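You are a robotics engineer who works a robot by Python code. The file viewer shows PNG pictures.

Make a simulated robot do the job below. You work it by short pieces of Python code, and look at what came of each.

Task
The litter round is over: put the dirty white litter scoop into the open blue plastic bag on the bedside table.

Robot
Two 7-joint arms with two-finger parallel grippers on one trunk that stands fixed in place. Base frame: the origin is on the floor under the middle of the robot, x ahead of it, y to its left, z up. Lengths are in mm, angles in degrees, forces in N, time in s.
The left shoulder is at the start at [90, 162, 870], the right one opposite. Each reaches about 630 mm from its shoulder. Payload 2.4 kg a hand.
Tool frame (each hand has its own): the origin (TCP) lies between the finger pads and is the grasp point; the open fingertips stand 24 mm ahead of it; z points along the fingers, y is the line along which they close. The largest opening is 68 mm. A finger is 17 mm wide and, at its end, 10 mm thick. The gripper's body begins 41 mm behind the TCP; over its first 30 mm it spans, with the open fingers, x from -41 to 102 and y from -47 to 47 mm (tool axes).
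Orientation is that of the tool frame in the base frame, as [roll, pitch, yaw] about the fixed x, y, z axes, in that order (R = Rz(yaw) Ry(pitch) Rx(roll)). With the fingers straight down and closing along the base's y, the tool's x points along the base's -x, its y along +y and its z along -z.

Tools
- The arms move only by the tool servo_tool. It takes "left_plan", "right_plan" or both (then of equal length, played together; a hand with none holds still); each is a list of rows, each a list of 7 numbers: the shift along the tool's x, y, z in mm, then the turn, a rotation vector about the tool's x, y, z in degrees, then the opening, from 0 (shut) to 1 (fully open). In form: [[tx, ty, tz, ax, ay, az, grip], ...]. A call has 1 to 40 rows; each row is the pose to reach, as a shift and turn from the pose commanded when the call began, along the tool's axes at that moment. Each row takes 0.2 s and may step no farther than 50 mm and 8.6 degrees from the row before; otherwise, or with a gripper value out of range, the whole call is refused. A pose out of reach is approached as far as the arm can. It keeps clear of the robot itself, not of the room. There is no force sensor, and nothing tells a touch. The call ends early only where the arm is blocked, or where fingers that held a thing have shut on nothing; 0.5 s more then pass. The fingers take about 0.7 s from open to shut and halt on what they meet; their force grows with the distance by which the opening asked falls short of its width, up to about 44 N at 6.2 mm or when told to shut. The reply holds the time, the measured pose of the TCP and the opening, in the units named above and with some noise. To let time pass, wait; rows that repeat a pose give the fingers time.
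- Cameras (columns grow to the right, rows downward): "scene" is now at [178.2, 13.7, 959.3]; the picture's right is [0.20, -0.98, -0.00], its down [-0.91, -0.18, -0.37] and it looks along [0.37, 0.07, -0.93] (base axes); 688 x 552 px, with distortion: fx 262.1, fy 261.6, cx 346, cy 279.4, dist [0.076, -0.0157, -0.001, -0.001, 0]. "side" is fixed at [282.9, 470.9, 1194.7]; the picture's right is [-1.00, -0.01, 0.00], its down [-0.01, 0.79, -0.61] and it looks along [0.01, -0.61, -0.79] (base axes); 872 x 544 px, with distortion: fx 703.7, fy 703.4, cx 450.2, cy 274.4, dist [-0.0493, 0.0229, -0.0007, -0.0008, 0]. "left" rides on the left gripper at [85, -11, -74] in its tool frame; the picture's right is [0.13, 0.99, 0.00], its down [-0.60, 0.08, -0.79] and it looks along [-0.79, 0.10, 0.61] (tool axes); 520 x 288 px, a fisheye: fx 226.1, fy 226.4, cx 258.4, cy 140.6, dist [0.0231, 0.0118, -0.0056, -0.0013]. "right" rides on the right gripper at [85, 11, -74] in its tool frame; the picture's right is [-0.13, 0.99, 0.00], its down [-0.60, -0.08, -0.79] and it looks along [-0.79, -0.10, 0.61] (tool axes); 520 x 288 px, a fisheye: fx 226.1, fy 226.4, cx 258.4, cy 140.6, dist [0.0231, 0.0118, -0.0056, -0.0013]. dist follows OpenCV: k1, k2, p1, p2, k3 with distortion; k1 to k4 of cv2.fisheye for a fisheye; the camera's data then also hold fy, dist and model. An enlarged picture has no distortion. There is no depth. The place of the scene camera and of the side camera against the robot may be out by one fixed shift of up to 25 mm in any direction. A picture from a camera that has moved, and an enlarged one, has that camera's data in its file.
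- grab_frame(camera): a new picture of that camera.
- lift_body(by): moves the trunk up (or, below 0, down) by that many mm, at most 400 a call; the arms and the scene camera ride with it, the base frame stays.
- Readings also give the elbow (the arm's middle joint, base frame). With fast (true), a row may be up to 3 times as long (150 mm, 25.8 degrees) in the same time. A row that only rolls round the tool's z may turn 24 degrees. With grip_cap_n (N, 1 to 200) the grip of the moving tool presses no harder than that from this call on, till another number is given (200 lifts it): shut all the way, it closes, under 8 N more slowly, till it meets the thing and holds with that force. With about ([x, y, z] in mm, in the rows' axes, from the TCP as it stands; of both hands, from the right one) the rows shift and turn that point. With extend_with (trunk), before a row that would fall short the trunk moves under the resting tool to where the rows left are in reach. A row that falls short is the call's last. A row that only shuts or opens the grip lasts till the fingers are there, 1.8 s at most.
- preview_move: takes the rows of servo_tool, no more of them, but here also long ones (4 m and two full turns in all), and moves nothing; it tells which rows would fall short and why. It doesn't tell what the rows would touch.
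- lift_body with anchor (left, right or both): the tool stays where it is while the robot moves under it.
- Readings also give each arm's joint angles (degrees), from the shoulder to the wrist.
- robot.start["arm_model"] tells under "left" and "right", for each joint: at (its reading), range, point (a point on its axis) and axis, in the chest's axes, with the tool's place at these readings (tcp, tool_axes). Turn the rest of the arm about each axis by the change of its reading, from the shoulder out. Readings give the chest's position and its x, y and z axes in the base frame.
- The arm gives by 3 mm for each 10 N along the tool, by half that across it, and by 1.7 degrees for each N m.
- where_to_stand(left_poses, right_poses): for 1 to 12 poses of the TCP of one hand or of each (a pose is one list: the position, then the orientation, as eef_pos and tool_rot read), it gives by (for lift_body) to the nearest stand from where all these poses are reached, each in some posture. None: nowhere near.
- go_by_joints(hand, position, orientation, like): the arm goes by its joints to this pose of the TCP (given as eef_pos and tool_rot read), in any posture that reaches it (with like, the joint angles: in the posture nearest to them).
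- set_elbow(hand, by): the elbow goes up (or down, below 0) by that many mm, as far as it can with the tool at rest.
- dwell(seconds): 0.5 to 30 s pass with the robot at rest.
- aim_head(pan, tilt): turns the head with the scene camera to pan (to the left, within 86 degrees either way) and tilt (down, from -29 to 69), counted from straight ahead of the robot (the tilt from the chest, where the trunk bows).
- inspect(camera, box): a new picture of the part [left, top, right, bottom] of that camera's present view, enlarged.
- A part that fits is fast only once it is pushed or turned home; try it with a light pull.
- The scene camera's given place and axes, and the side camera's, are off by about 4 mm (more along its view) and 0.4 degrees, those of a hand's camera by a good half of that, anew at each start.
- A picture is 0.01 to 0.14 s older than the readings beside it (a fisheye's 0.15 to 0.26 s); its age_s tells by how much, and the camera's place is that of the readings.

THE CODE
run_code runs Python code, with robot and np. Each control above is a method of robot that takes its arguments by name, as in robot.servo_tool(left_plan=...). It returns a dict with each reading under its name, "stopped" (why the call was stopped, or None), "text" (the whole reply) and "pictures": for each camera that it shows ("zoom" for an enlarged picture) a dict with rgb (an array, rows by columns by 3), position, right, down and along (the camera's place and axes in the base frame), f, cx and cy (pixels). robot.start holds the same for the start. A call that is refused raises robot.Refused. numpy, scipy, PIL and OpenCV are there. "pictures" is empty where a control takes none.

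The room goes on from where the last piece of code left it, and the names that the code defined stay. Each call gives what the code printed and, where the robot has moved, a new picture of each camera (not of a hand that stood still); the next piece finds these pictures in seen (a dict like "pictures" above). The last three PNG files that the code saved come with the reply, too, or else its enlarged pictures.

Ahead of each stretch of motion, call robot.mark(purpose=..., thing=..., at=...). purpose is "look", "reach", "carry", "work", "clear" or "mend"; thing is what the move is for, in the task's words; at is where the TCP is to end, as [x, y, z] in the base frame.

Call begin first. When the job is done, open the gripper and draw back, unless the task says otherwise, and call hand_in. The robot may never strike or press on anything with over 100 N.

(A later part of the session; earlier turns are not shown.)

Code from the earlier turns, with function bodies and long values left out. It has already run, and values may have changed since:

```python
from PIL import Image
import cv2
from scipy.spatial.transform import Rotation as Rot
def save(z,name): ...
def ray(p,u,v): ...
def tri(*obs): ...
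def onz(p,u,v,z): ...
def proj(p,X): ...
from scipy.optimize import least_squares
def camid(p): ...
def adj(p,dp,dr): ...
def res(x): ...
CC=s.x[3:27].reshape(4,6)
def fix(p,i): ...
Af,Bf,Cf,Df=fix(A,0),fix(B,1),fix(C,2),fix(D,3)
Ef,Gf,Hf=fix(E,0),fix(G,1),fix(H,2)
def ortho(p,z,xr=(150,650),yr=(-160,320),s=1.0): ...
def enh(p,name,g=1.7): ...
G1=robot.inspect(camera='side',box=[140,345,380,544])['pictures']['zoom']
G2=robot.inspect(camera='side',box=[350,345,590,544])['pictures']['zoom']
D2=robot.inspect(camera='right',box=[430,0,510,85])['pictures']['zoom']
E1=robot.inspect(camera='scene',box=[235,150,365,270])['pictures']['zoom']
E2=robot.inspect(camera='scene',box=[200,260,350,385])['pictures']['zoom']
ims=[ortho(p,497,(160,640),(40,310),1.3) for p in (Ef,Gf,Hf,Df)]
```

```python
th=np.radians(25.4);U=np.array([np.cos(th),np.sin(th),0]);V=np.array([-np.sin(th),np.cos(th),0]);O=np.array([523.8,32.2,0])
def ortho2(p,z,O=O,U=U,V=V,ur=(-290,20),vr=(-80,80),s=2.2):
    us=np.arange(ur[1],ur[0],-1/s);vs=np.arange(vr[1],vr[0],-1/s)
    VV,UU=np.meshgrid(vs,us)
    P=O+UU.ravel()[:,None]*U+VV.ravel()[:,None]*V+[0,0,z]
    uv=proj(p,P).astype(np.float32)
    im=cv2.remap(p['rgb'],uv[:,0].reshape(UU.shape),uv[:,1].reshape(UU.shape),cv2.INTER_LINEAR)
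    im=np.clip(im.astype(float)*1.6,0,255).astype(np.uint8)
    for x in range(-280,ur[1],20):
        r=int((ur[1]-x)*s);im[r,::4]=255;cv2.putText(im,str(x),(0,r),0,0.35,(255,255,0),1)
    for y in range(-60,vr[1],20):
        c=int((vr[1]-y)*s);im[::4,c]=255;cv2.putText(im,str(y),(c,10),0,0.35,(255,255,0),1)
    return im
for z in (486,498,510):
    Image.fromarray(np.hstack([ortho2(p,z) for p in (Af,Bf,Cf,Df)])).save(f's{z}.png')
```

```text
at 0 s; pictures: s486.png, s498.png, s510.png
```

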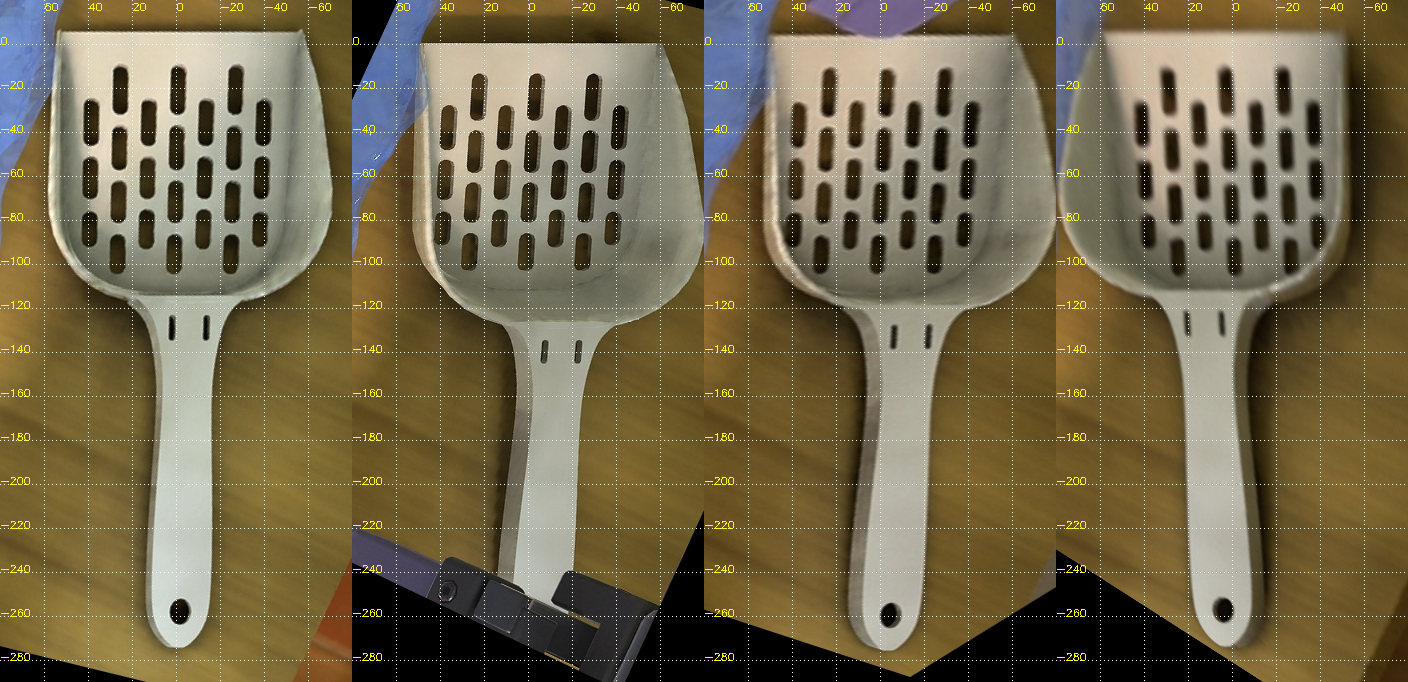

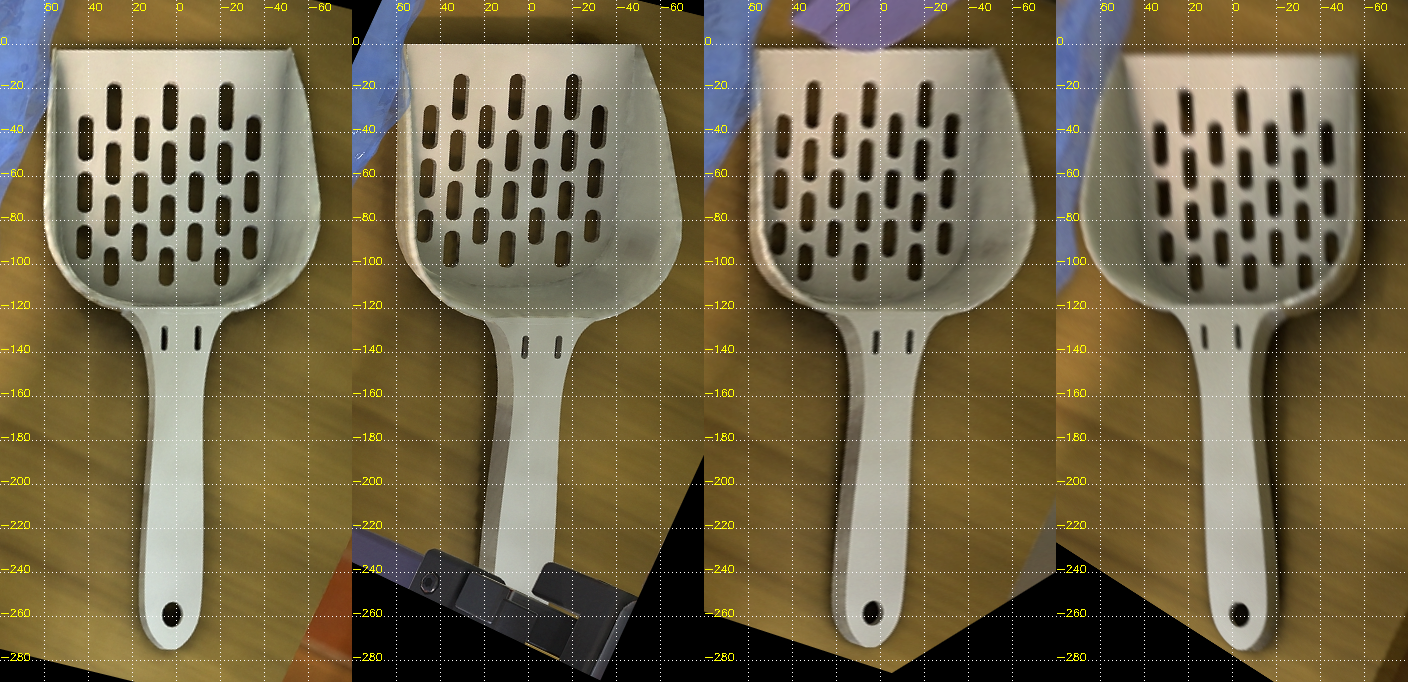

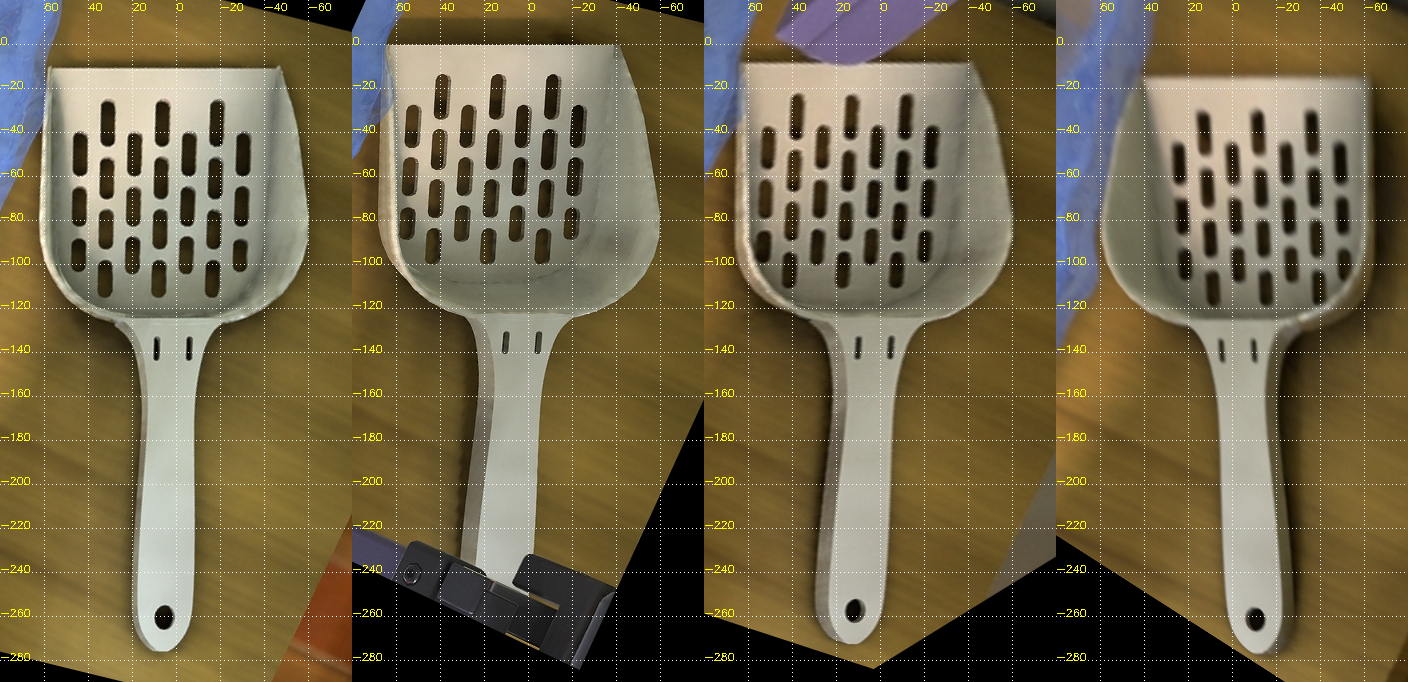

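```python
half=np.array([[0,54,494],[-30,57,502],[-60,59.5,508],[-85,60,511],[-100,56,511],[-112,46,510],[-121,30,508],[-124,21,507],[-140,13,506],[-160,11,503],[-200,12.5,499],[-240,14.5,495],[-260,13.5,493],[-270,9,492],[-275,0,491]],float)
outl=np.vstack([half,(half*[1,-1,1])[::-1]])
def place(tip,ang):
    a=np.radians(ang);u=np.array([np.cos(a),np.sin(a)]);v=np.array([-u[1],u[0]])
    return np.c_[np.array(tip)+outl[:,:1]*u+outl[:,1:2]*v,outl[:,2]]
def draw(p,P,im=None,col=(255,255,0)):
    im=np.clip(p['rgb']*1.5,0,255).astype(np.uint8) if im is None else im
    cv2.polylines(im,[(proj(p,P)*8).astype(np.int32)],True,col,1,cv2.LINE_AA,3);return im
PA=place((508,170),0);PB=place((262,175),178.5)
for n,p in (('e',Ef),('g',Gf)):
    im=draw(p,PA,col=(255,80,80));im=draw(p,PB,im);Image.fromarray(im).resize((im.shape[1]*3//2,im.shape[0]*3//2),Image.LANCZOS).save(n+'_fit.png')
AM=robot.start['arm_model']['left']
cp=np.array(robot.start['chest position']);CA=np.array(robot.start['chest axes']).T
def fk(q,full=False):
    R=np.eye(3);t=np.zeros(3);pts=[]
    for i in range(7):
        a=np.array(AM['axis'][i]);p=np.array(AM['point'][i]);pts.append(cp+CA@(R@p+t))
        Ri=Rot.from_rotvec(a/np.linalg.norm(a)*np.radians(q[i]-AM['at'][i])).as_matrix()
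        t=R@(p-Ri@p)+t;R=R@Ri
    P=cp+CA@(R@np.array(AM['tcp'])+t);Rt=CA@R@np.array(AM['tool_axes']).T
    return (P,Rt,np.array(pts)) if full else (P,Rt)
print(fk(AM['at'],True))
def Rm(rpy): return Rot.from_euler('xyz',rpy,degrees=True).as_matrix()
lo,hi=np.array(AM['range']).T
def ik(P,R,q0):
    q0=np.clip(q0,lo+.1,hi-.1)
    def r(q):
        p,Rq=fk(q);return np.r_[p-P,np.degrees(Rot.from_matrix(R.T@Rq).as_rotvec())*3,(q-q0)*0.03]
    s=least_squares(r,q0,bounds=(lo,hi));return s.x,np.linalg.norm(s.fun[:6])
Gp=O-162*U+[0,0,507.5];print(Gp)
q=np.array(AM['at'])
for P,y in [((330,80,750),192),(Gp+[0,0,90],205.4),(Gp,205.4),(Gp+[0,0,90],205.4),((400,70,600),282),((424,171,600),358.5),((424,171,510),358.5),((424,171,680),358.5)]:
    q,e=ik(np.array(P,float),Rm([180,0,y]),q);print(np.round(P),y,q.round(),round(e,1),fk(q,True)[2][3].round())
```

```text
(array([276.32559, 203.83677, 847.30458]), array([[-9.99964040e-01,  3.60760000e-04,  5.12459000e-03],
       [ 3.32700000e-04,  1.00000068e+00,  6.03470000e-04],
       [-5.12441000e-03,  6.05860000e-04, -9.99964780e-01]]), array([[  89.97241,  100.39381,  869.38826],
       [  89.98463,  161.49381,  869.3516 ],
       [ 113.85768,  228.89186,  875.48426],
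       [ 188.13954,  378.0928 ,  906.37787],
       [ 228.78853,  331.20873,  949.26462],
       [ 275.46227,  203.73577, 1013.25345],
       [ 275.74244,  203.80296,  958.25327]]))
[377.45968256 -37.28749161 507.5       ]
[330  80 750] 192 [107.  40. -79. 126.  97. -99.  98.] 0.0 [290. 295. 877.]
[377. -37. 598.] 205.4 [ 90.   9. -94.  89.  73. -83. 107.] 0.0 [319. 175. 798.]
[377. -37. 508.] 205.4 [  79.    5. -101.   73.   66.  -71.  101.] 0.0 [301. 155. 755.]
[377. -37. 598.] 205.4 [ 90.   9. -94.  89.  74. -83. 107.] 0.0 [320. 175. 799.]
[400  70 600] 282 [ 85.  31. -86.  99.  71. -86. 170.] 0.0 [293. 263. 791.]
[424 171 600] 358.5 [  50.  -22.   26.   95.  -34. -115.  150.] 0.2 [233.  84. 692.]
[424 171 510] 358.5 [ 44. -20.  30.  80. -29. -96. 155.] 0.0 [216.  93. 676.]
[424 171 680] 358.5 [  60.  -23.   28.   95.  -44. -115.  145.] 44.0 [261.  79. 722.]
at 0 s; pictures: e_fit.png, g_fit.png
```

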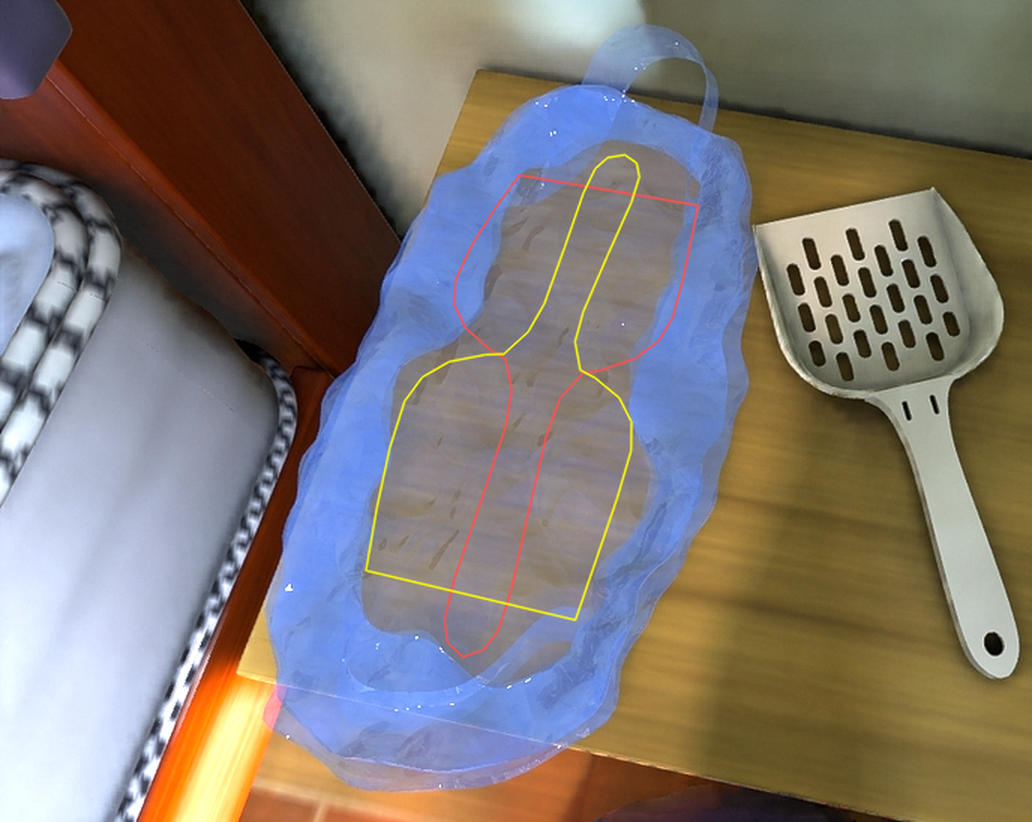

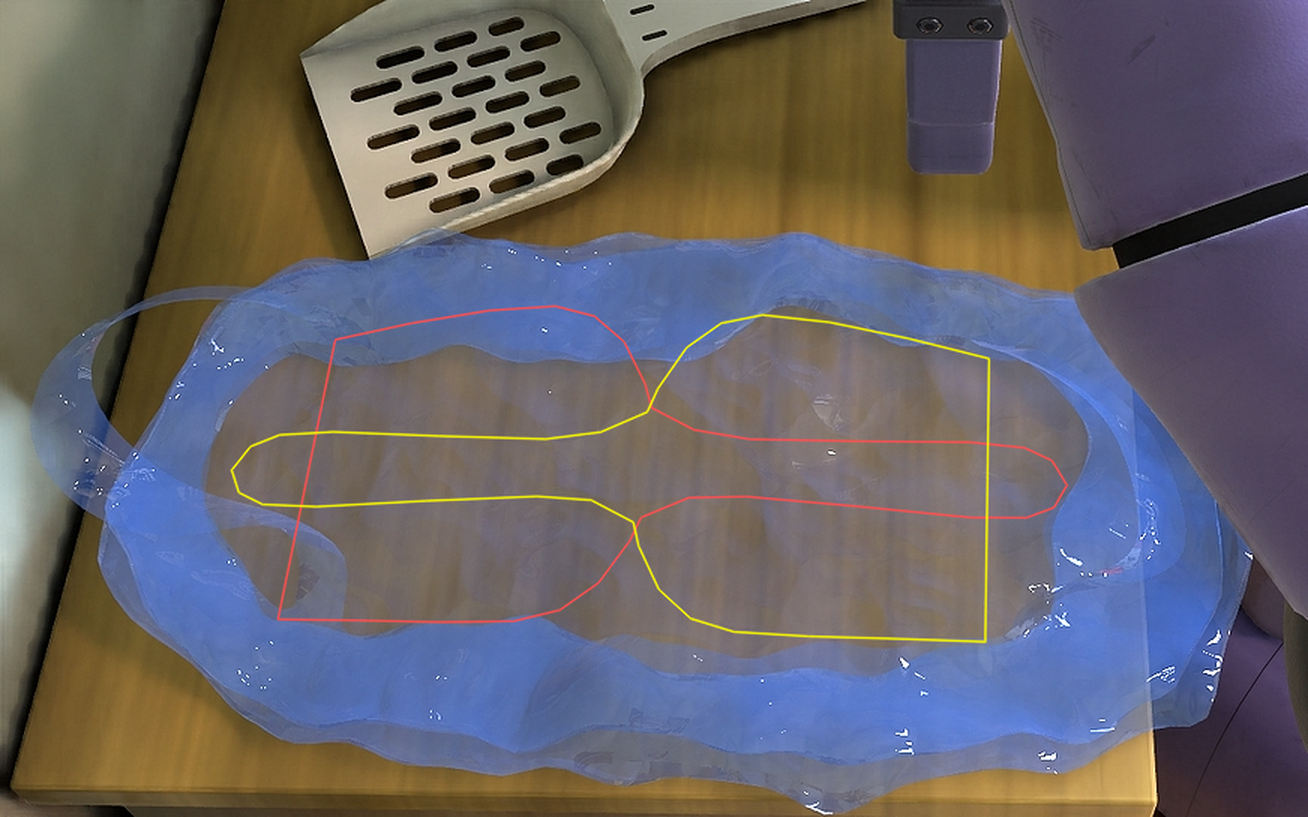

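```python
cmdP=np.array(robot.start['left_eef_pos'],float);cmdR=Rm(robot.start['left_tool_rot'])
def rows(poses,P0=None,R0=None):
    P0=cmdP if P0 is None else P0;R0=cmdR if R0 is None else R0
    out=[];prev=np.zeros(3)
    for P,R,g in poses:
        t=R0.T@(np.array(P,float)-P0);rv=np.degrees(Rot.from_matrix(R0.T@R).as_rotvec())
        n=np.linalg.norm(rv)
        if n>1e-6:
            alt=rv*(1-360/n)
            if np.linalg.norm(alt-prev)<np.linalg.norm(rv-prev): rv=alt
        prev=rv;out.append([*map(float,t),*map(float,rv),float(g)])
    return out
Y=lambda y:Rm([180,0,y])
Gp=O-162*U+[0,0,510]+0.7*V
print(Gp)
w1=[((345,50,700),Y(195),1),(Gp+[0,0,60],Y(205.4),1),(Gp,Y(205.4),1),(Gp+[0,-5,60],Y(205.4),.3),((385,0,600),Y(160),.3),((400,70,600),Y(100),.3),((415,140,600),Y(40),.3),((423,172,580),Y(-1.5),.3),((423,172,512),Y(-1.5),.3),((423,172,680),Y(-1.5),.6)]
print(robot.preview_move(left_plan=rows(w1))['text'])
w2=[((345,50,700),Y(100),1),(Gp+[0,0,60],Y(25.4),1),(Gp,Y(25.4),1),(Gp+[0,-5,60],Y(25.4),.3),((400,70,600),Y(100),.3),((423,172,580),Y(178.5),.3),((423,172,512),Y(178.5),.3),((423,172,680),Y(178.5),.6)]
print(robot.preview_move(left_plan=rows(w2))['text'])
for w in (w1,w2):
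    q=np.array(AM['at'])
    for P,R,g in w:
        q,e=ik(np.array(P,float),R,q);print(np.round(P),q.round(),round(e,1),fk(q,True)[2][3].round())
```

```text
[377.15942796 -36.65515691 510.        ]
every row is in reach
every row is in reach
[345  50 700] [100.  32. -83. 119.  86. -95. 101.] 0.0 [305. 268. 847.]
[377. -37. 570.] [ 85.   9. -95.  86.  69. -81. 105.] 0.0 [313. 172. 780.]
[377. -37. 510.] [ 78.   5. -99.  74.  65. -73. 100.] 0.0 [300. 158. 752.]
[377. -42. 570.] [ 85.   7. -95.  84.  69. -81. 105.] 0.0 [313. 167. 780.]
[385   0 600] [ 92.  17. -96.  94.  75. -81.  59.] 0.0 [318. 208. 807.]
[400  70 600] [  96.   31. -100.   99.   78.  -76.  -10.] 0.0 [304. 262. 824.]
[415 140 600] [  99.   42. -103.   98.   81.  -73.  -82.] 0.0 [281. 303. 836.]
[423 172 580] [  97.   45. -106.   93.   82.  -68. -131.] 0.0 [274. 312. 832.]
[423 172 512] [  88.   39. -108.   81.   78.  -59. -134.] 0.0 [278. 292. 797.]
[423 172 680] [ 110.   49. -100.  101.   91.  -82. -130.] 0.0 [265. 326. 875.]
[345  50 700] [101.  33. -85. 119.  87. -94.   6.] 0.0 [305. 268. 851.]
[377. -37. 570.] [  91.    8. -102.   86.   75.  -76.  -73.] 0.1 [320. 169. 798.]
[377. -37. 510.] [  83.    4. -105.   74.   70.  -68.  -78.] 0.0 [307. 154. 766.]
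[377. -42. 570.] [  91.    7. -101.   84.   75.  -76.  -73.] 0.0 [320. 164. 798.]
[400  70 600] [ 91.  31. -94.  99.  75. -80. -11.] 0.0 [300. 264. 809.]
[423 172 580] [ 85.  46. -88.  93.  74. -77.  47.] 0.0 [262. 315. 802.]
[423 172 512] [ 77.  40. -91.  81.  70. -67.  43.] 0.0 [264. 296. 771.]
[423 172 680] [ 97.  50. -82. 101.  84. -91.  49.] 0.0 [263. 327. 843.]
at 0 s; pictures: scene, side
```

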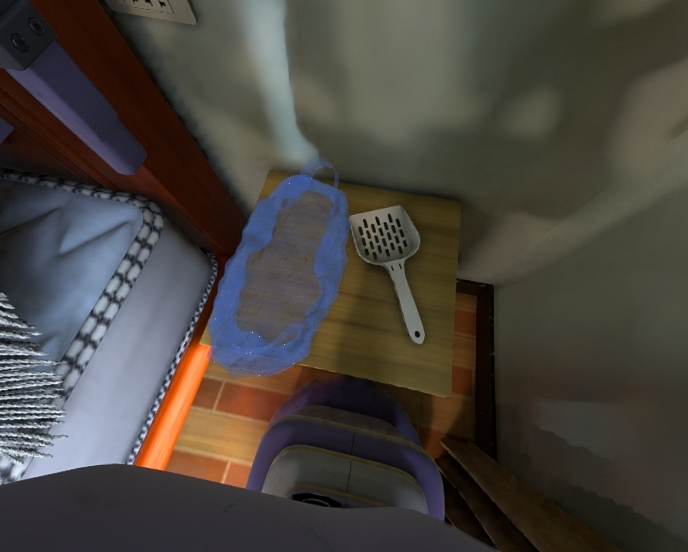

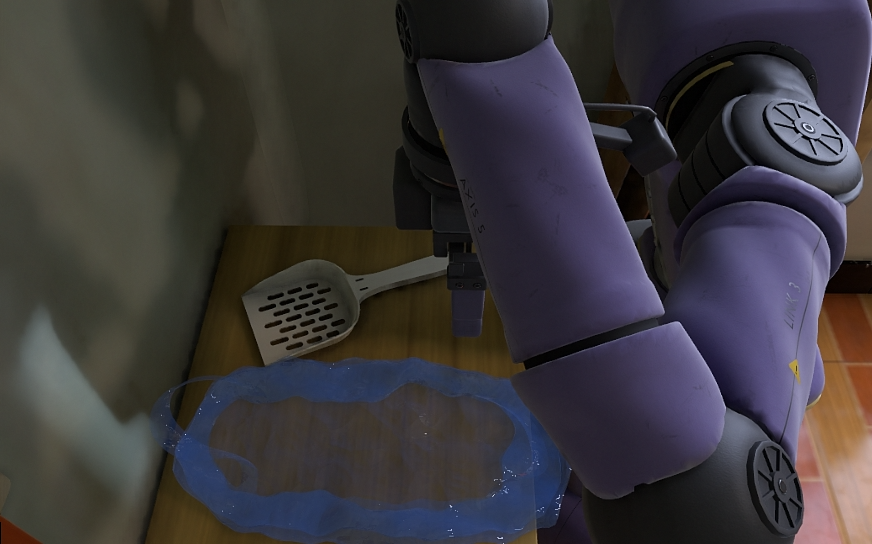

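```python
from math import comb
def bez(ctrl,n=400):
    c=np.array(ctrl,float);t=np.linspace(0,1,n)[:,None];m=len(c)-1
    P=sum(comb(m,i)*t**i*(1-t)**(m-i)*c[i] for i in range(m+1))
    s=np.r_[0,np.cumsum(np.linalg.norm(np.diff(P,axis=0),axis=1))]
    return lambda f:np.array([np.interp(f*s[-1],s,P[:,k]) for k in range(3)])
def ease(t,a=0.25):
    t=np.clip(t,0,1);v=1/(1-a)
    return v*t*t/(2*a) if t<a else (1-v*(1-t)**2/(2*a) if t>1-a else v*(t-a/2))
def go(poses,**kw):
    global cmdP,cmdR
    r=robot.servo_tool(left_plan=rows(poses),**kw)
    if r['stopped'] is None: cmdP=np.array(poses[-1][0],float);cmdR=poses[-1][1]
    else: cmdP=np.array(r['left_eef_pos'],float);cmdR=Rm(r['left_tool_rot'])
    print(r['stopped']);print(r['text']);return r
pre=Gp+[0,0,50]
b=bez([cmdP,(340,70,700),Gp+[0,0,120],pre]);N=14
poses=[(b(ease(i/N)),Y(180.1+25.3*ease(i/N)),1) for i in range(1,N+1)]
print(min(np.linalg.norm(p[0]+[0,0,166]-np.array(robot.start['right_elbow'])) for p in poses))
robot.mark(purpose='reach',thing='dirty white litter scoop',at=[float(v) for v in Gp.round()])
r=go(poses)
```

```text
163.49271343730757
None
time_s: 3.8
left_eef_pos: [377.0, -36.7, 561.4]
left_tool_rot: [179.9, 0.0, -154.6]
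left_gripper_width: 68.1
left_joint angles: [84.3, 8.7, -95.3, 86.3, 67.7, -80.4, 106.0]
left_elbow: [310.1, 169.6, 775.7]
right_eef_pos: [417.1, -328.5, 794.3]
right_tool_rot: [180.0, -0.1, 180.0]
right_gripper_width: 68.1
right_joint angles: [108.3, -12.3, 69.6, 86.3, 90.0, 110.7, 105.8]
right_elbow: [329.5, -135.0, 885.0]
left joints allow a turn about the tool's z of: [280.0, -70.0]
trunk travel left (down, up): [-88.0, 762.0]
chest position: [77.3, -2.0, 876.5]
chest axes: [[0.956, 0.0003, -0.2932], [0.0, 1.0, 0.0011], [0.2932, -0.001, 0.956]]
head pan, tilt: [11.3, 67.8]
at 4 s; pictures: scene, left, side
```

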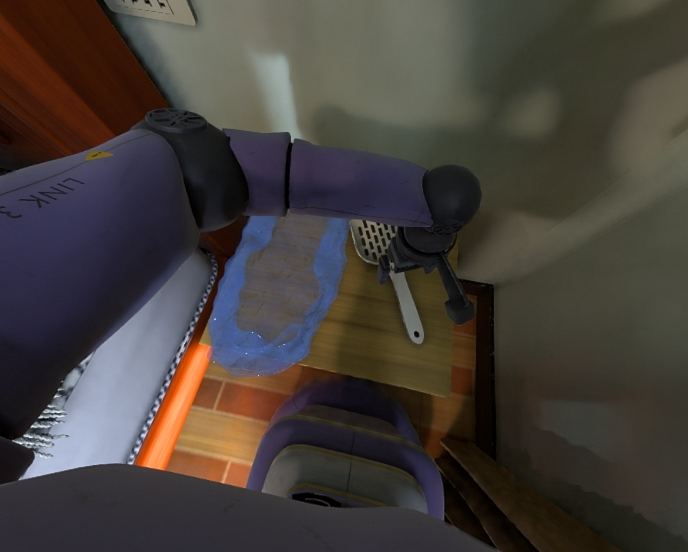

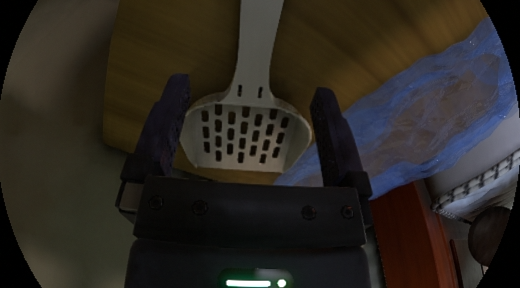

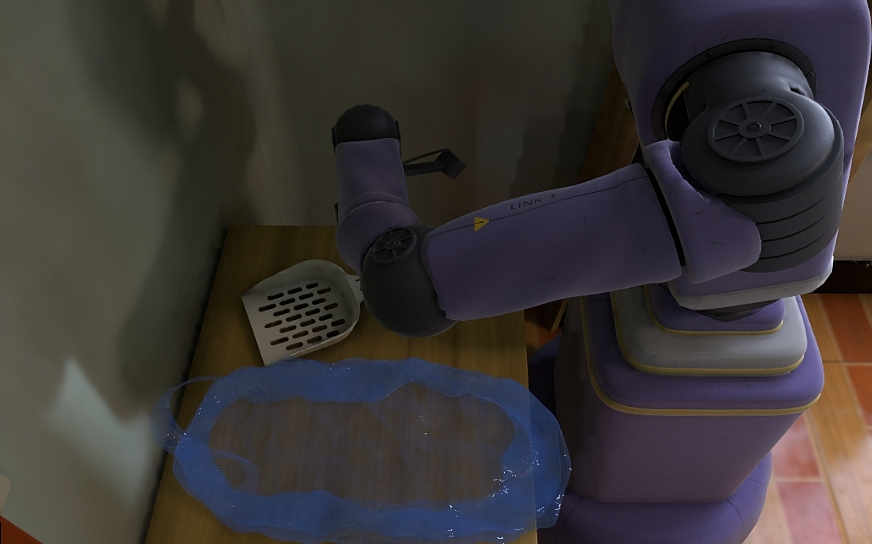

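```python
L=robot.inspect(camera='left',box=[150,0,370,190])['pictures']['zoom']
# hand camera correction, carried in the tool frame
R00=Rm(robot.start['left_tool_rot'])
def fixL(p,R): return adj(p,R@R00.T@CC[2,:3],R@R00.T@CC[2,3:])
Lf=fixL(L,cmdR)
P0=place(O[:2],25.4)
im=np.clip(L['rgb']*2.2,0,255).astype(np.uint8)
draw(Lf,P0,im);draw(L,P0,im,(255,0,0))
Image.fromarray(im).resize((1040,1040),Image.LANCZOS).save('l.png')
G3=robot.inspect(camera='side',box=[350,345,590,544])['pictures']['zoom'];enh(G3,'g3.png')
print({a:b for a,b in L.items() if a!='rgb'},L['rgb'].shape)
```

```text
{'position': array([304.3, -82.9, 634.9]), 'right': array([-0.5413,  0.8409,  0.0016]), 'down': array([0.5116, 0.3279, 0.7941]), 'along': array([ 0.6672,  0.4307, -0.6077]), 'f': 429.7, 'cx': 255.4, 'cy': 374.7, 'age_s': 0.222} (520, 520, 3)
at 4 s; pictures: l.png, g3.png
```

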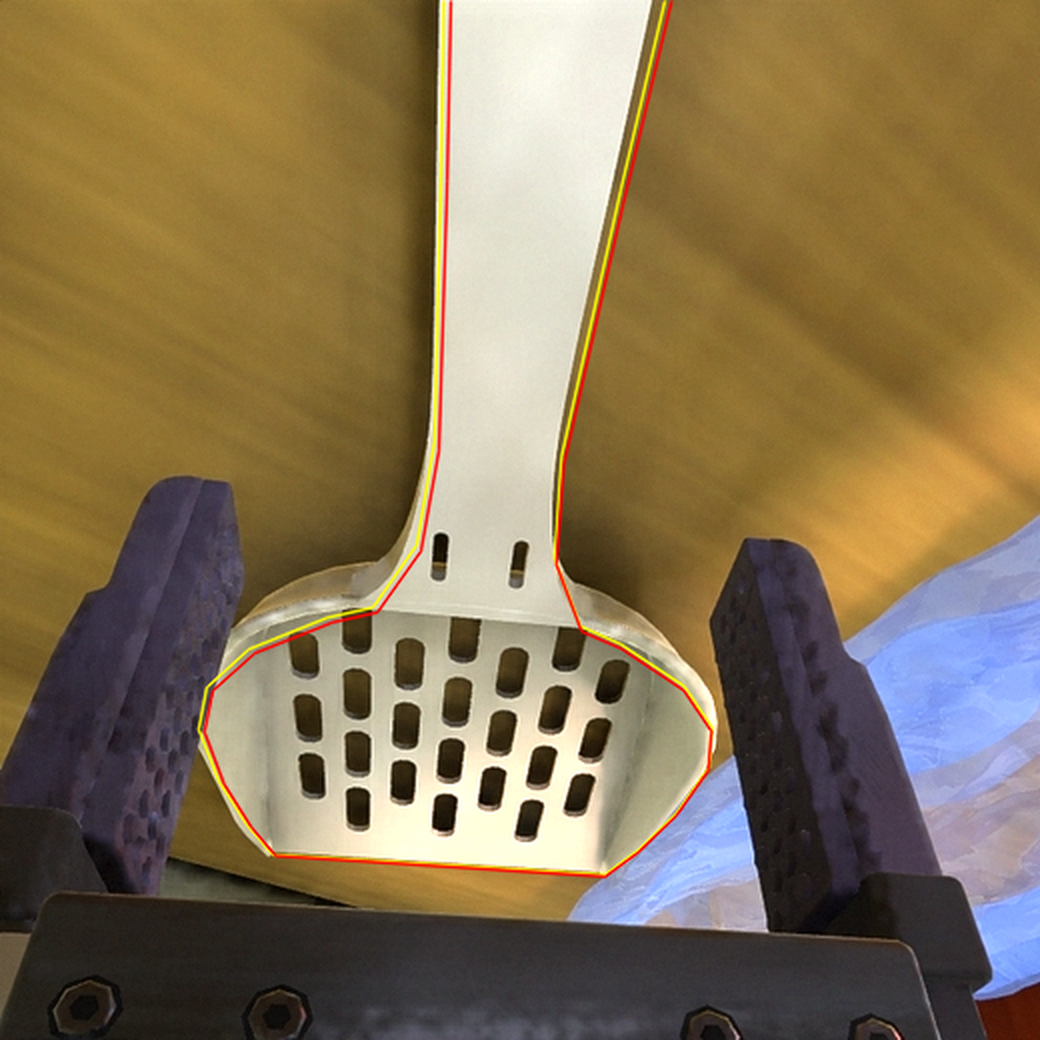

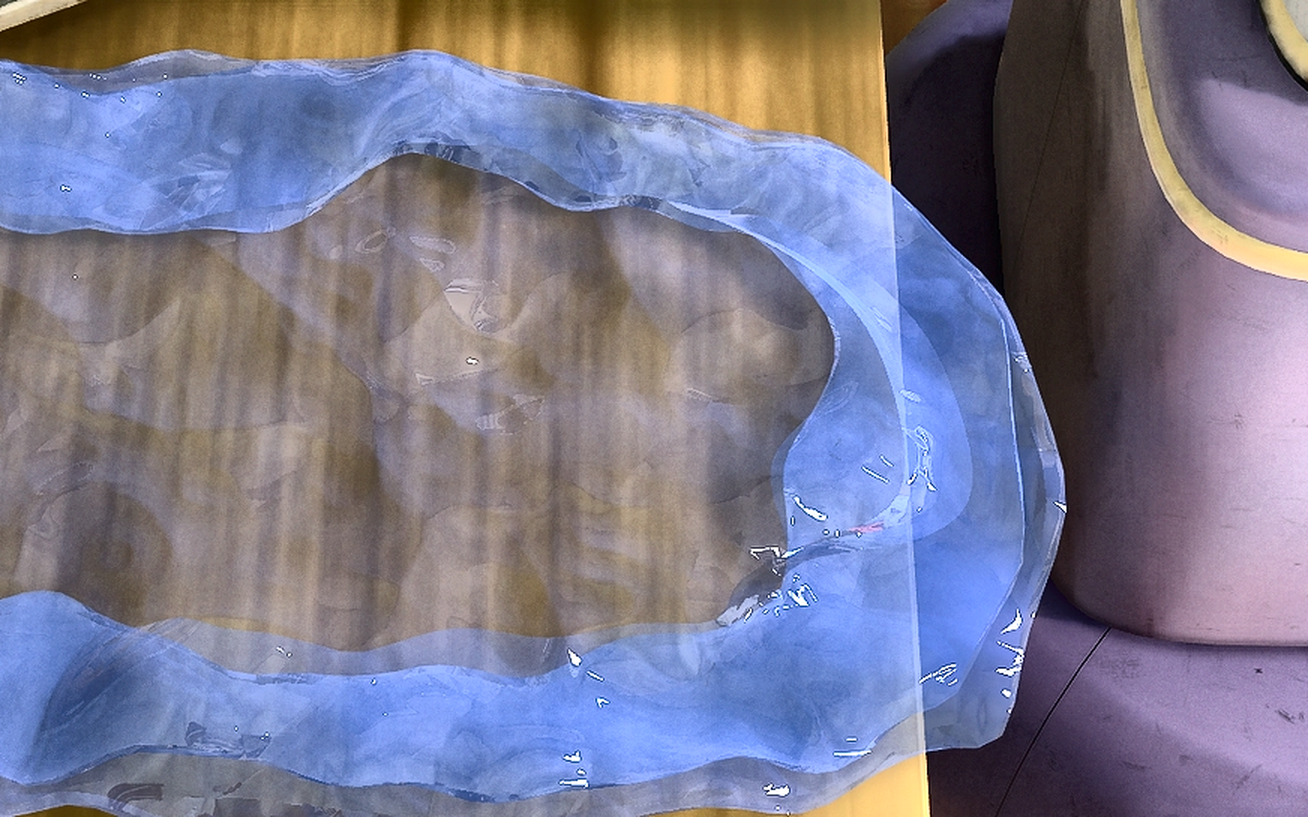

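```python
robot.mark(purpose='reach',thing='dirty white litter scoop',at=[float(v) for v in Gp.round()])
Gc=Gp+[0,0,-0.5]-0.4*V
p0=cmdP.copy();N=5
poses=[(p0+(Gc-p0)*ease(i/N,0.35),Y(205.4),1-0.3*i/N) for i in range(1,N+1)]+[(Gc,Y(205.4),0)]
r=go(poses,grip_cap_n=32)
```

```text
None
time_s: 6.5
left_eef_pos: [376.8, -38.3, 509.8]
left_tool_rot: [179.9, 0.0, -154.6]
left_gripper_width: 23.0
left_joint angles: [79.0, 5.4, -99.4, 75.9, 64.6, -72.8, 102.2]
left_elbow: [300.8, 161.1, 752.7]
right_eef_pos: [417.1, -328.5, 794.3]
right_tool_rot: [180.0, -0.1, 180.0]
right_gripper_width: 68.1
right_joint angles: [108.4, -12.3, 69.5, 86.3, 89.9, 110.8, 105.8]
right_elbow: [329.5, -135.0, 885.0]
left joints allow a turn about the tool's z of: [270.0, -110.0]
trunk travel left (down, up): [-88.0, 762.0]
chest position: [76.7, -0.8, 874.5]
chest axes: [[0.9558, 0.0003, -0.2941], [0.0, 1.0, 0.0012], [0.2941, -0.0011, 0.9558]]
head pan, tilt: [11.3, 67.8]
at 7 s; pictures: scene, left, side
```

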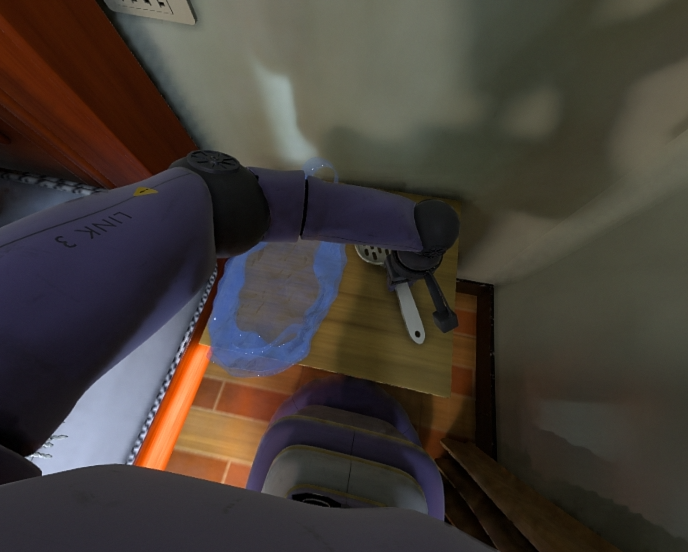

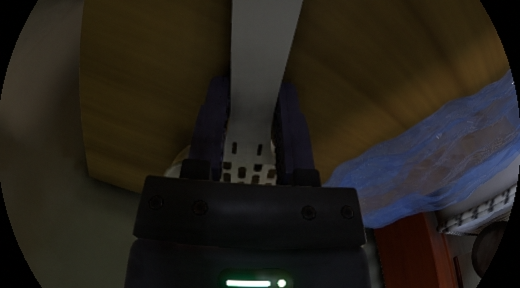

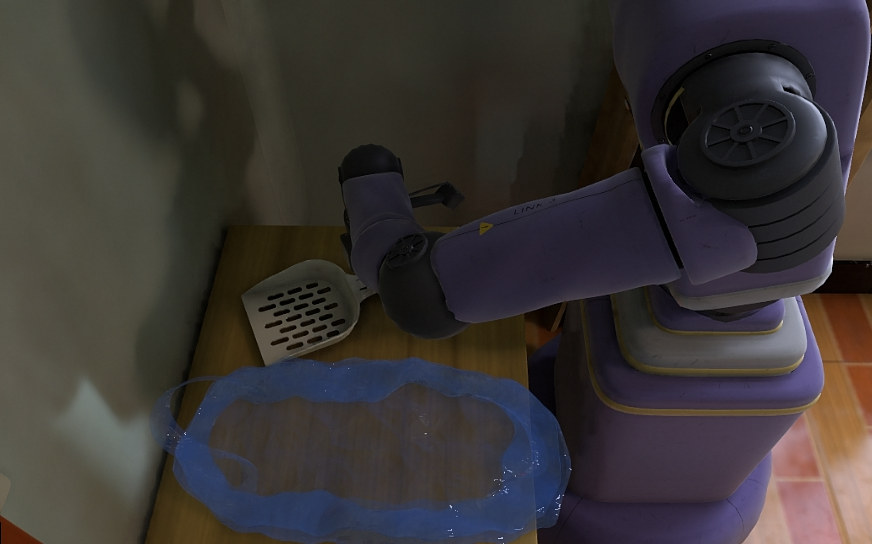

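```python
Lg=robot.inspect(camera='left',box=[170,60,340,200])['pictures']['zoom']
Bg=fix(robot.inspect(camera='side',box=[225,230,465,380])['pictures']['zoom'],1)
Image.fromarray(draw(Bg,P0)).save('bg.png')
tip=np.array([260.,175.5]);ang=177.8
PB=place(tip,ang)
ims=[]
for p in (Ef,Gf,Hf):
    im=ortho(p,497,(200,580),(80,270),2.2)
    cv2.polylines(im,[(np.c_[(270-PB[:,1])*2.2,(580-PB[:,0])*2.2]*8).astype(np.int32)],True,(255,255,0),1,cv2.LINE_AA,3);ims.append(im)
Image.fromarray(np.hstack(ims)).save('fit.png')
uB=np.array([np.cos(np.radians(ang)),np.sin(np.radians(ang))])
T=np.r_[tip-162.8*uB,512];print(T)
def carry():
    hov=T+[0,0,48];N=33
    out=[]
    for i in range(1,N+1):
        fy=ease((i-2.5)/(N-2.5),0.19);fx=ease((i-5)/(N-6),0.3)
        P=cmdP+(hov-cmdP)*fx
        P[2]=cmdP[2]+(590-cmdP[2])*ease(i/7,0.35)-(590-hov[2])*ease((i-26)/7,0.4)
        P[1]-=8*ease(i/3,0.3)*(1-fx)
        out.append((P,Y(205.4+(ang-180-205.4)*fy),0))
    return out
cp_=carry();rw=np.array(rows(cp_));print(np.abs(np.diff(rw[:,5])).max(),np.linalg.norm(np.diff(rw[:,:3],axis=0),axis=1).max());print(rw[::4].round(1))
print(robot.preview_move(left_plan=rows(cp_))['text'])
```

```text
Traceback (most recent call last):
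  File "code15", line 8, in <module>
    im=ortho(p,497,(200,580),(80,270),2.2)
  File "code6", line 8, in ortho
    r=int((xr[1]-x)*s);im[r,::3]=255;cv2.putText(im,str(x),(0,r),0,0.35,(255,255,0),1)
                       ~~^^^^^^^
IndexError: index 836 is out of bounds for axis 0 with size 836
at 7 s; pictures: bg.png
```

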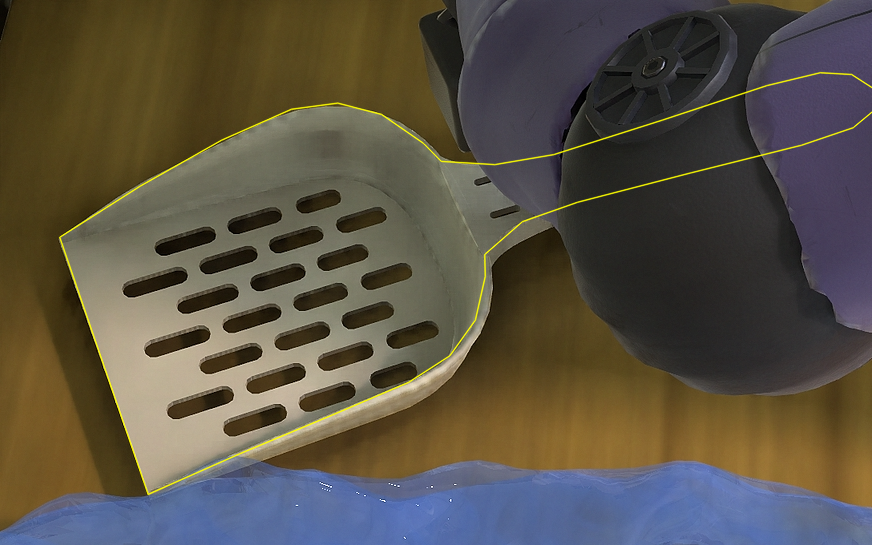

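```python
ims=[]
for p in (Ef,Gf,Hf):
    im=ortho(p,497,(195,580),(80,270),2.2)
    cv2.polylines(im,[(np.c_[(270-PB[:,1])*2.2,(580-PB[:,0])*2.2]*8).astype(np.int32)],True,(255,255,0),1,cv2.LINE_AA,3);ims.append(im)
Image.fromarray(np.hstack(ims)).save('fit.png')
Gm=np.array(r['left_eef_pos']);print('tcp in scoop frame',(Gm-O)@U,(Gm-O)@V)
uB=np.array([np.cos(np.radians(ang)),np.sin(np.radians(ang))])
T=np.r_[tip-162.8*uB,512];print(T)
def carry():
    hov=T+[0,0,48];N=33
    out=[]
    for i in range(1,N+1):
        fy=ease((i-2.5)/(N-2.5),0.19);fx=ease((i-5)/(N-6),0.3)
        P=cmdP+(hov-cmdP)*fx
        P[2]=cmdP[2]+(590-cmdP[2])*ease(i/7,0.35)-(590-hov[2])*ease((i-26)/7,0.4)
        P[1]-=8*ease(i/3,0.3)*(1-fx)
        out.append((P,Y(205.4+(ang-180-205.4)*fy),0))
    return out
cp_=carry();rw=np.array(rows(cp_));print(np.abs(np.diff(rw[:,5])).max(),np.linalg.norm(np.diff(rw[:,:3],axis=0),axis=1).max());print(rw[::4].round(1))
print(robot.preview_move(left_plan=rows(cp_))['text'])
```

```text
tcp in scoop frame -163.03021495582695 -0.6316735366002992
[422.68000279 169.25046468 512.        ]
8.403157255616307 17.69230769230762
[[   0.9   -1.9   -3.6    0.     0.     0.     0. ]
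 [   3.4   -7.2  -66.1    0.    -0.     4.5    0. ]
 [  -3.5    1.9  -80.5    0.    -0.    30.3    0. ]
 [ -24.3   29.2  -80.5    0.    -0.    63.9    0. ]
 [ -52.5   66.   -80.5    0.    -0.    97.5    0. ]
 [ -80.6  102.9  -80.5    0.    -0.   131.1    0. ]
 [-108.2  139.   -80.5    0.    -0.   164.7    0. ]
 [-125.5  161.8  -69.1   -0.    -0.   196.     0. ]
 [-129.4  166.9  -50.5   -0.    -0.   207.6    0. ]]
every row is in reach
at 7 s; pictures: scene, side, fit.png
```

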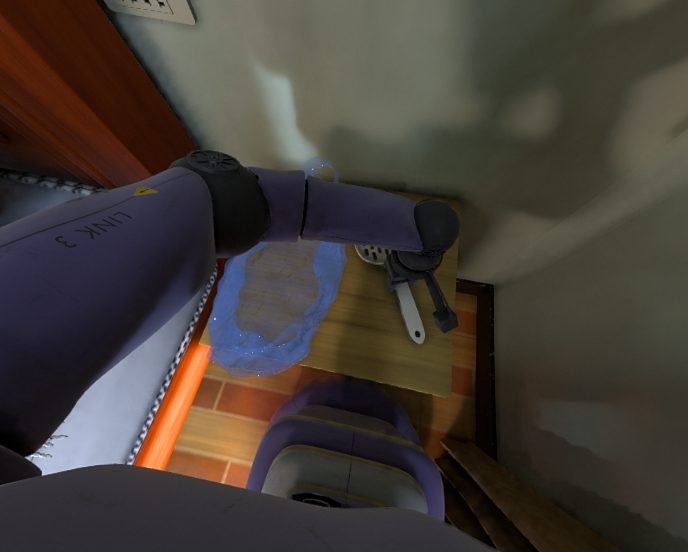

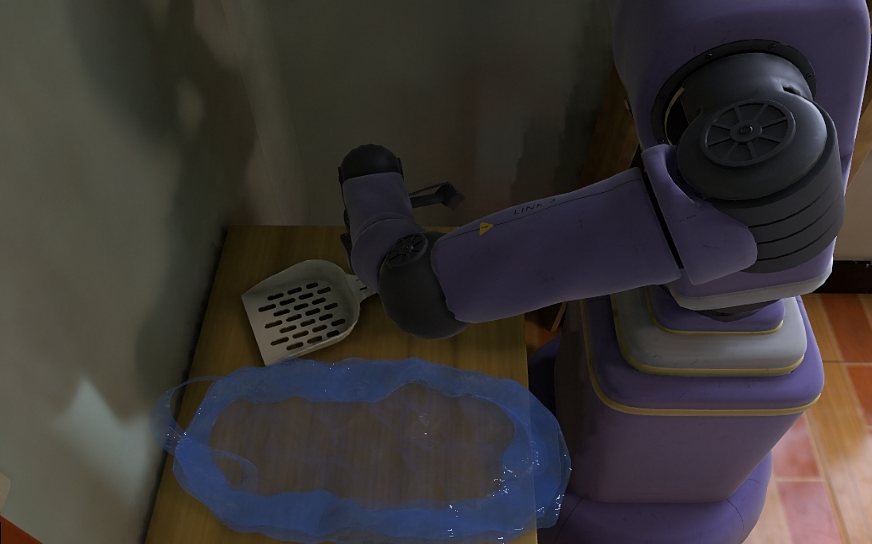

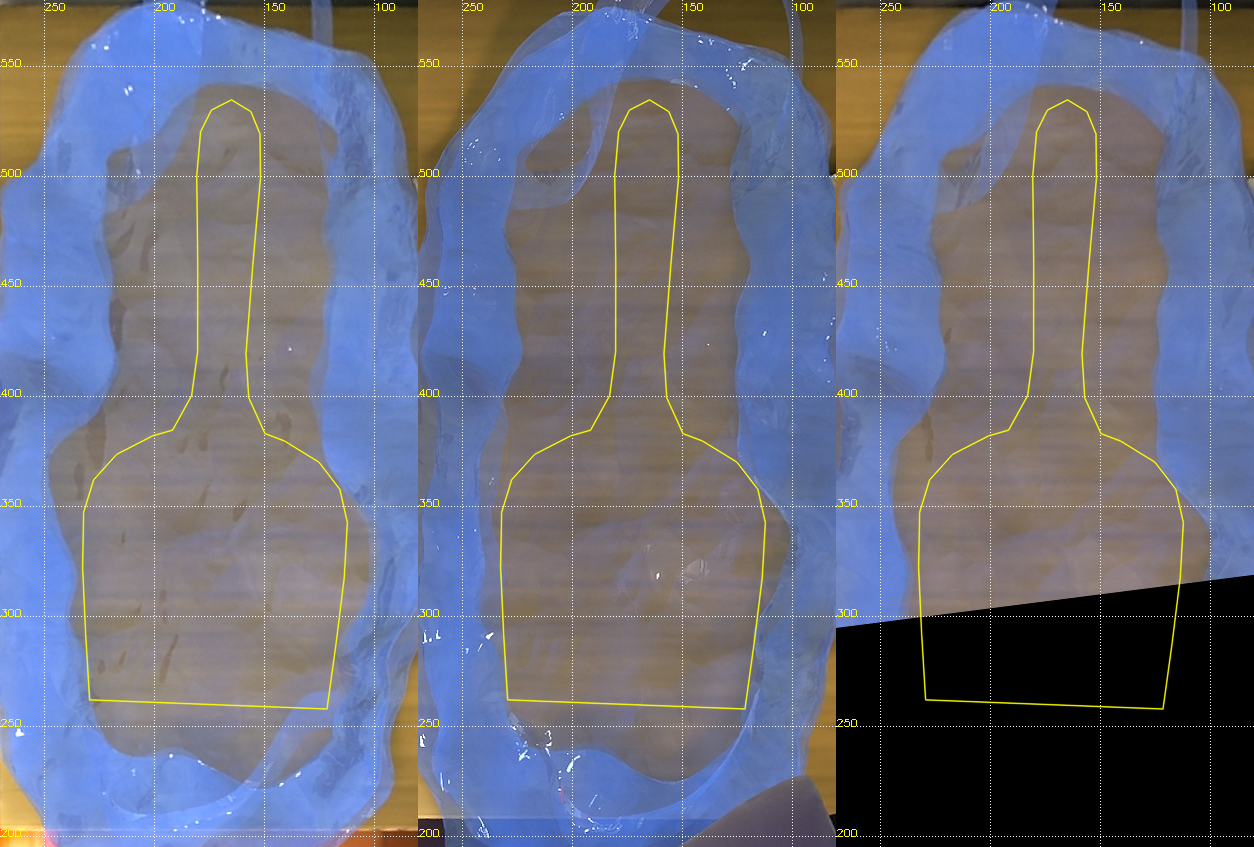

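```python
T=np.array([424.0,170.0,512.0])
robot.mark(purpose='carry',thing='dirty white litter scoop',at=[float(v) for v in T])
Tk=T.copy();T=T+[7,0,0];cp_=carry();T=Tk
r=go(cp_)
```

```text
None
time_s: 14.1
left_eef_pos: [431.0, 169.3, 560.1]
left_tool_rot: [179.8, -0.3, -2.1]
left_gripper_width: 23.0
left_joint angles: [96.2, 42.5, -108.0, 89.7, 81.2, -64.6, -131.7]
left_elbow: [276.4, 301.1, 826.8]
right_eef_pos: [415.8, -326.1, 795.9]
right_tool_rot: [180.0, -0.1, 180.0]
right_gripper_width: 68.1
right_joint angles: [108.4, -12.3, 69.6, 86.3, 90.0, 110.7, 105.7]
right_elbow: [329.5, -135.0, 885.0]
left joints allow a turn about the tool's z of: [40.0, -310.0]
trunk travel left (down, up): [-88.0, 762.0]
chest position: [76.6, 1.2, 874.5]
chest axes: [[0.9559, -0.0001, -0.2937], [0.0, 1.0, -0.0002], [0.2937, 0.0002, 0.9559]]
head pan, tilt: [11.3, 67.8]
at 14 s; pictures: scene, left, side
```

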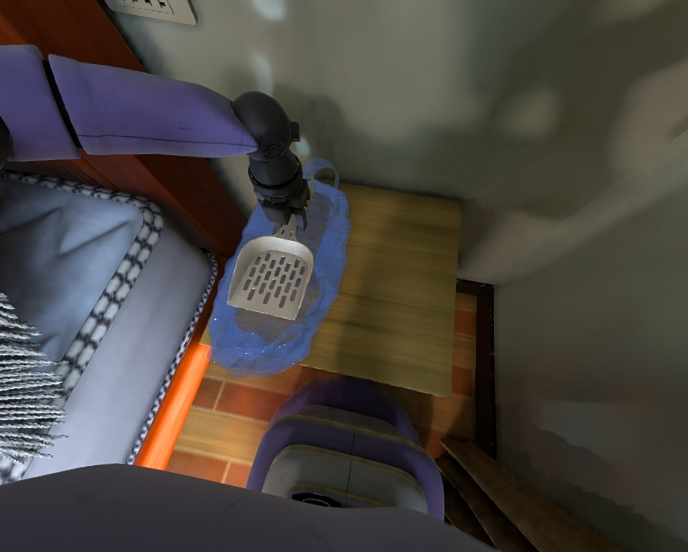

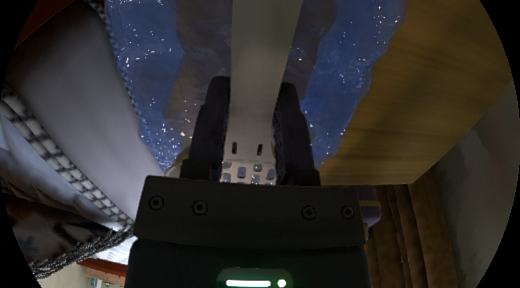

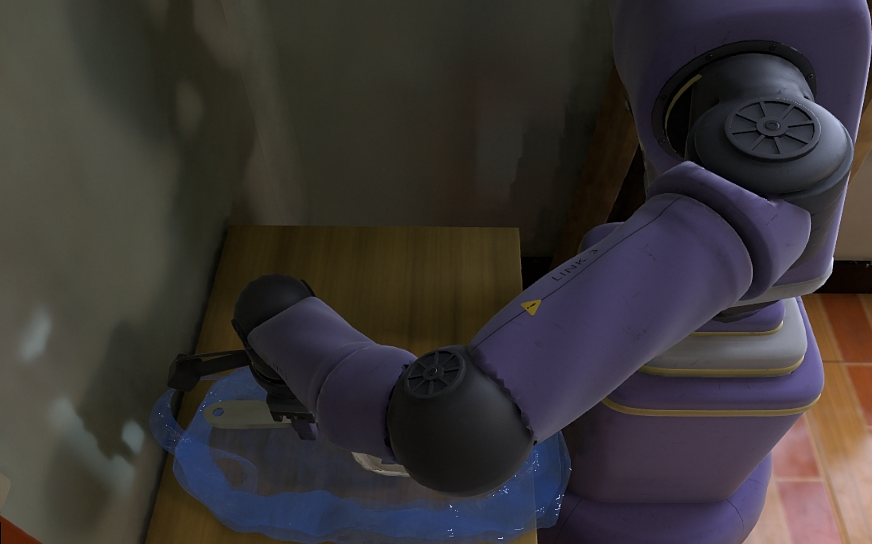

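```python
loc=(P0-Gm)@Y(205.4)   # outline in the tool frame
def held(P,R): return np.array(P)+loc@R.T
Pn=held(r['left_eef_pos'],Rm(r['left_tool_rot']))
S=fix(robot.inspect(camera='scene',box=[200,190,360,380])['pictures']['zoom'],0)
Sd=fix(robot.inspect(camera='side',box=[140,335,590,544])['pictures']['zoom'],1)
Pf=held(T,Y(ang-180))
for n,p in (('s',S),('sd',Sd)):
    im=draw(p,Pn);draw(p,Pf,im,(255,60,60));Image.fromarray(im).resize((im.shape[1]*3//2,im.shape[0]*3//2),Image.LANCZOS).save(n+'.png')
print(Pf[[0,3,4,14,-5,-4,-1]].round(1))
```

```text
[[259.  121.7 496.2]
 [343.7 112.4 513.2]
 [358.8 115.8 513.2]
 [535.9 165.1 493.2]
 [363.1 227.7 513.2]
 [348.3 232.3 513.2]
 [263.1 229.6 496.2]]
at 14 s; pictures: s.png, sd.png
```

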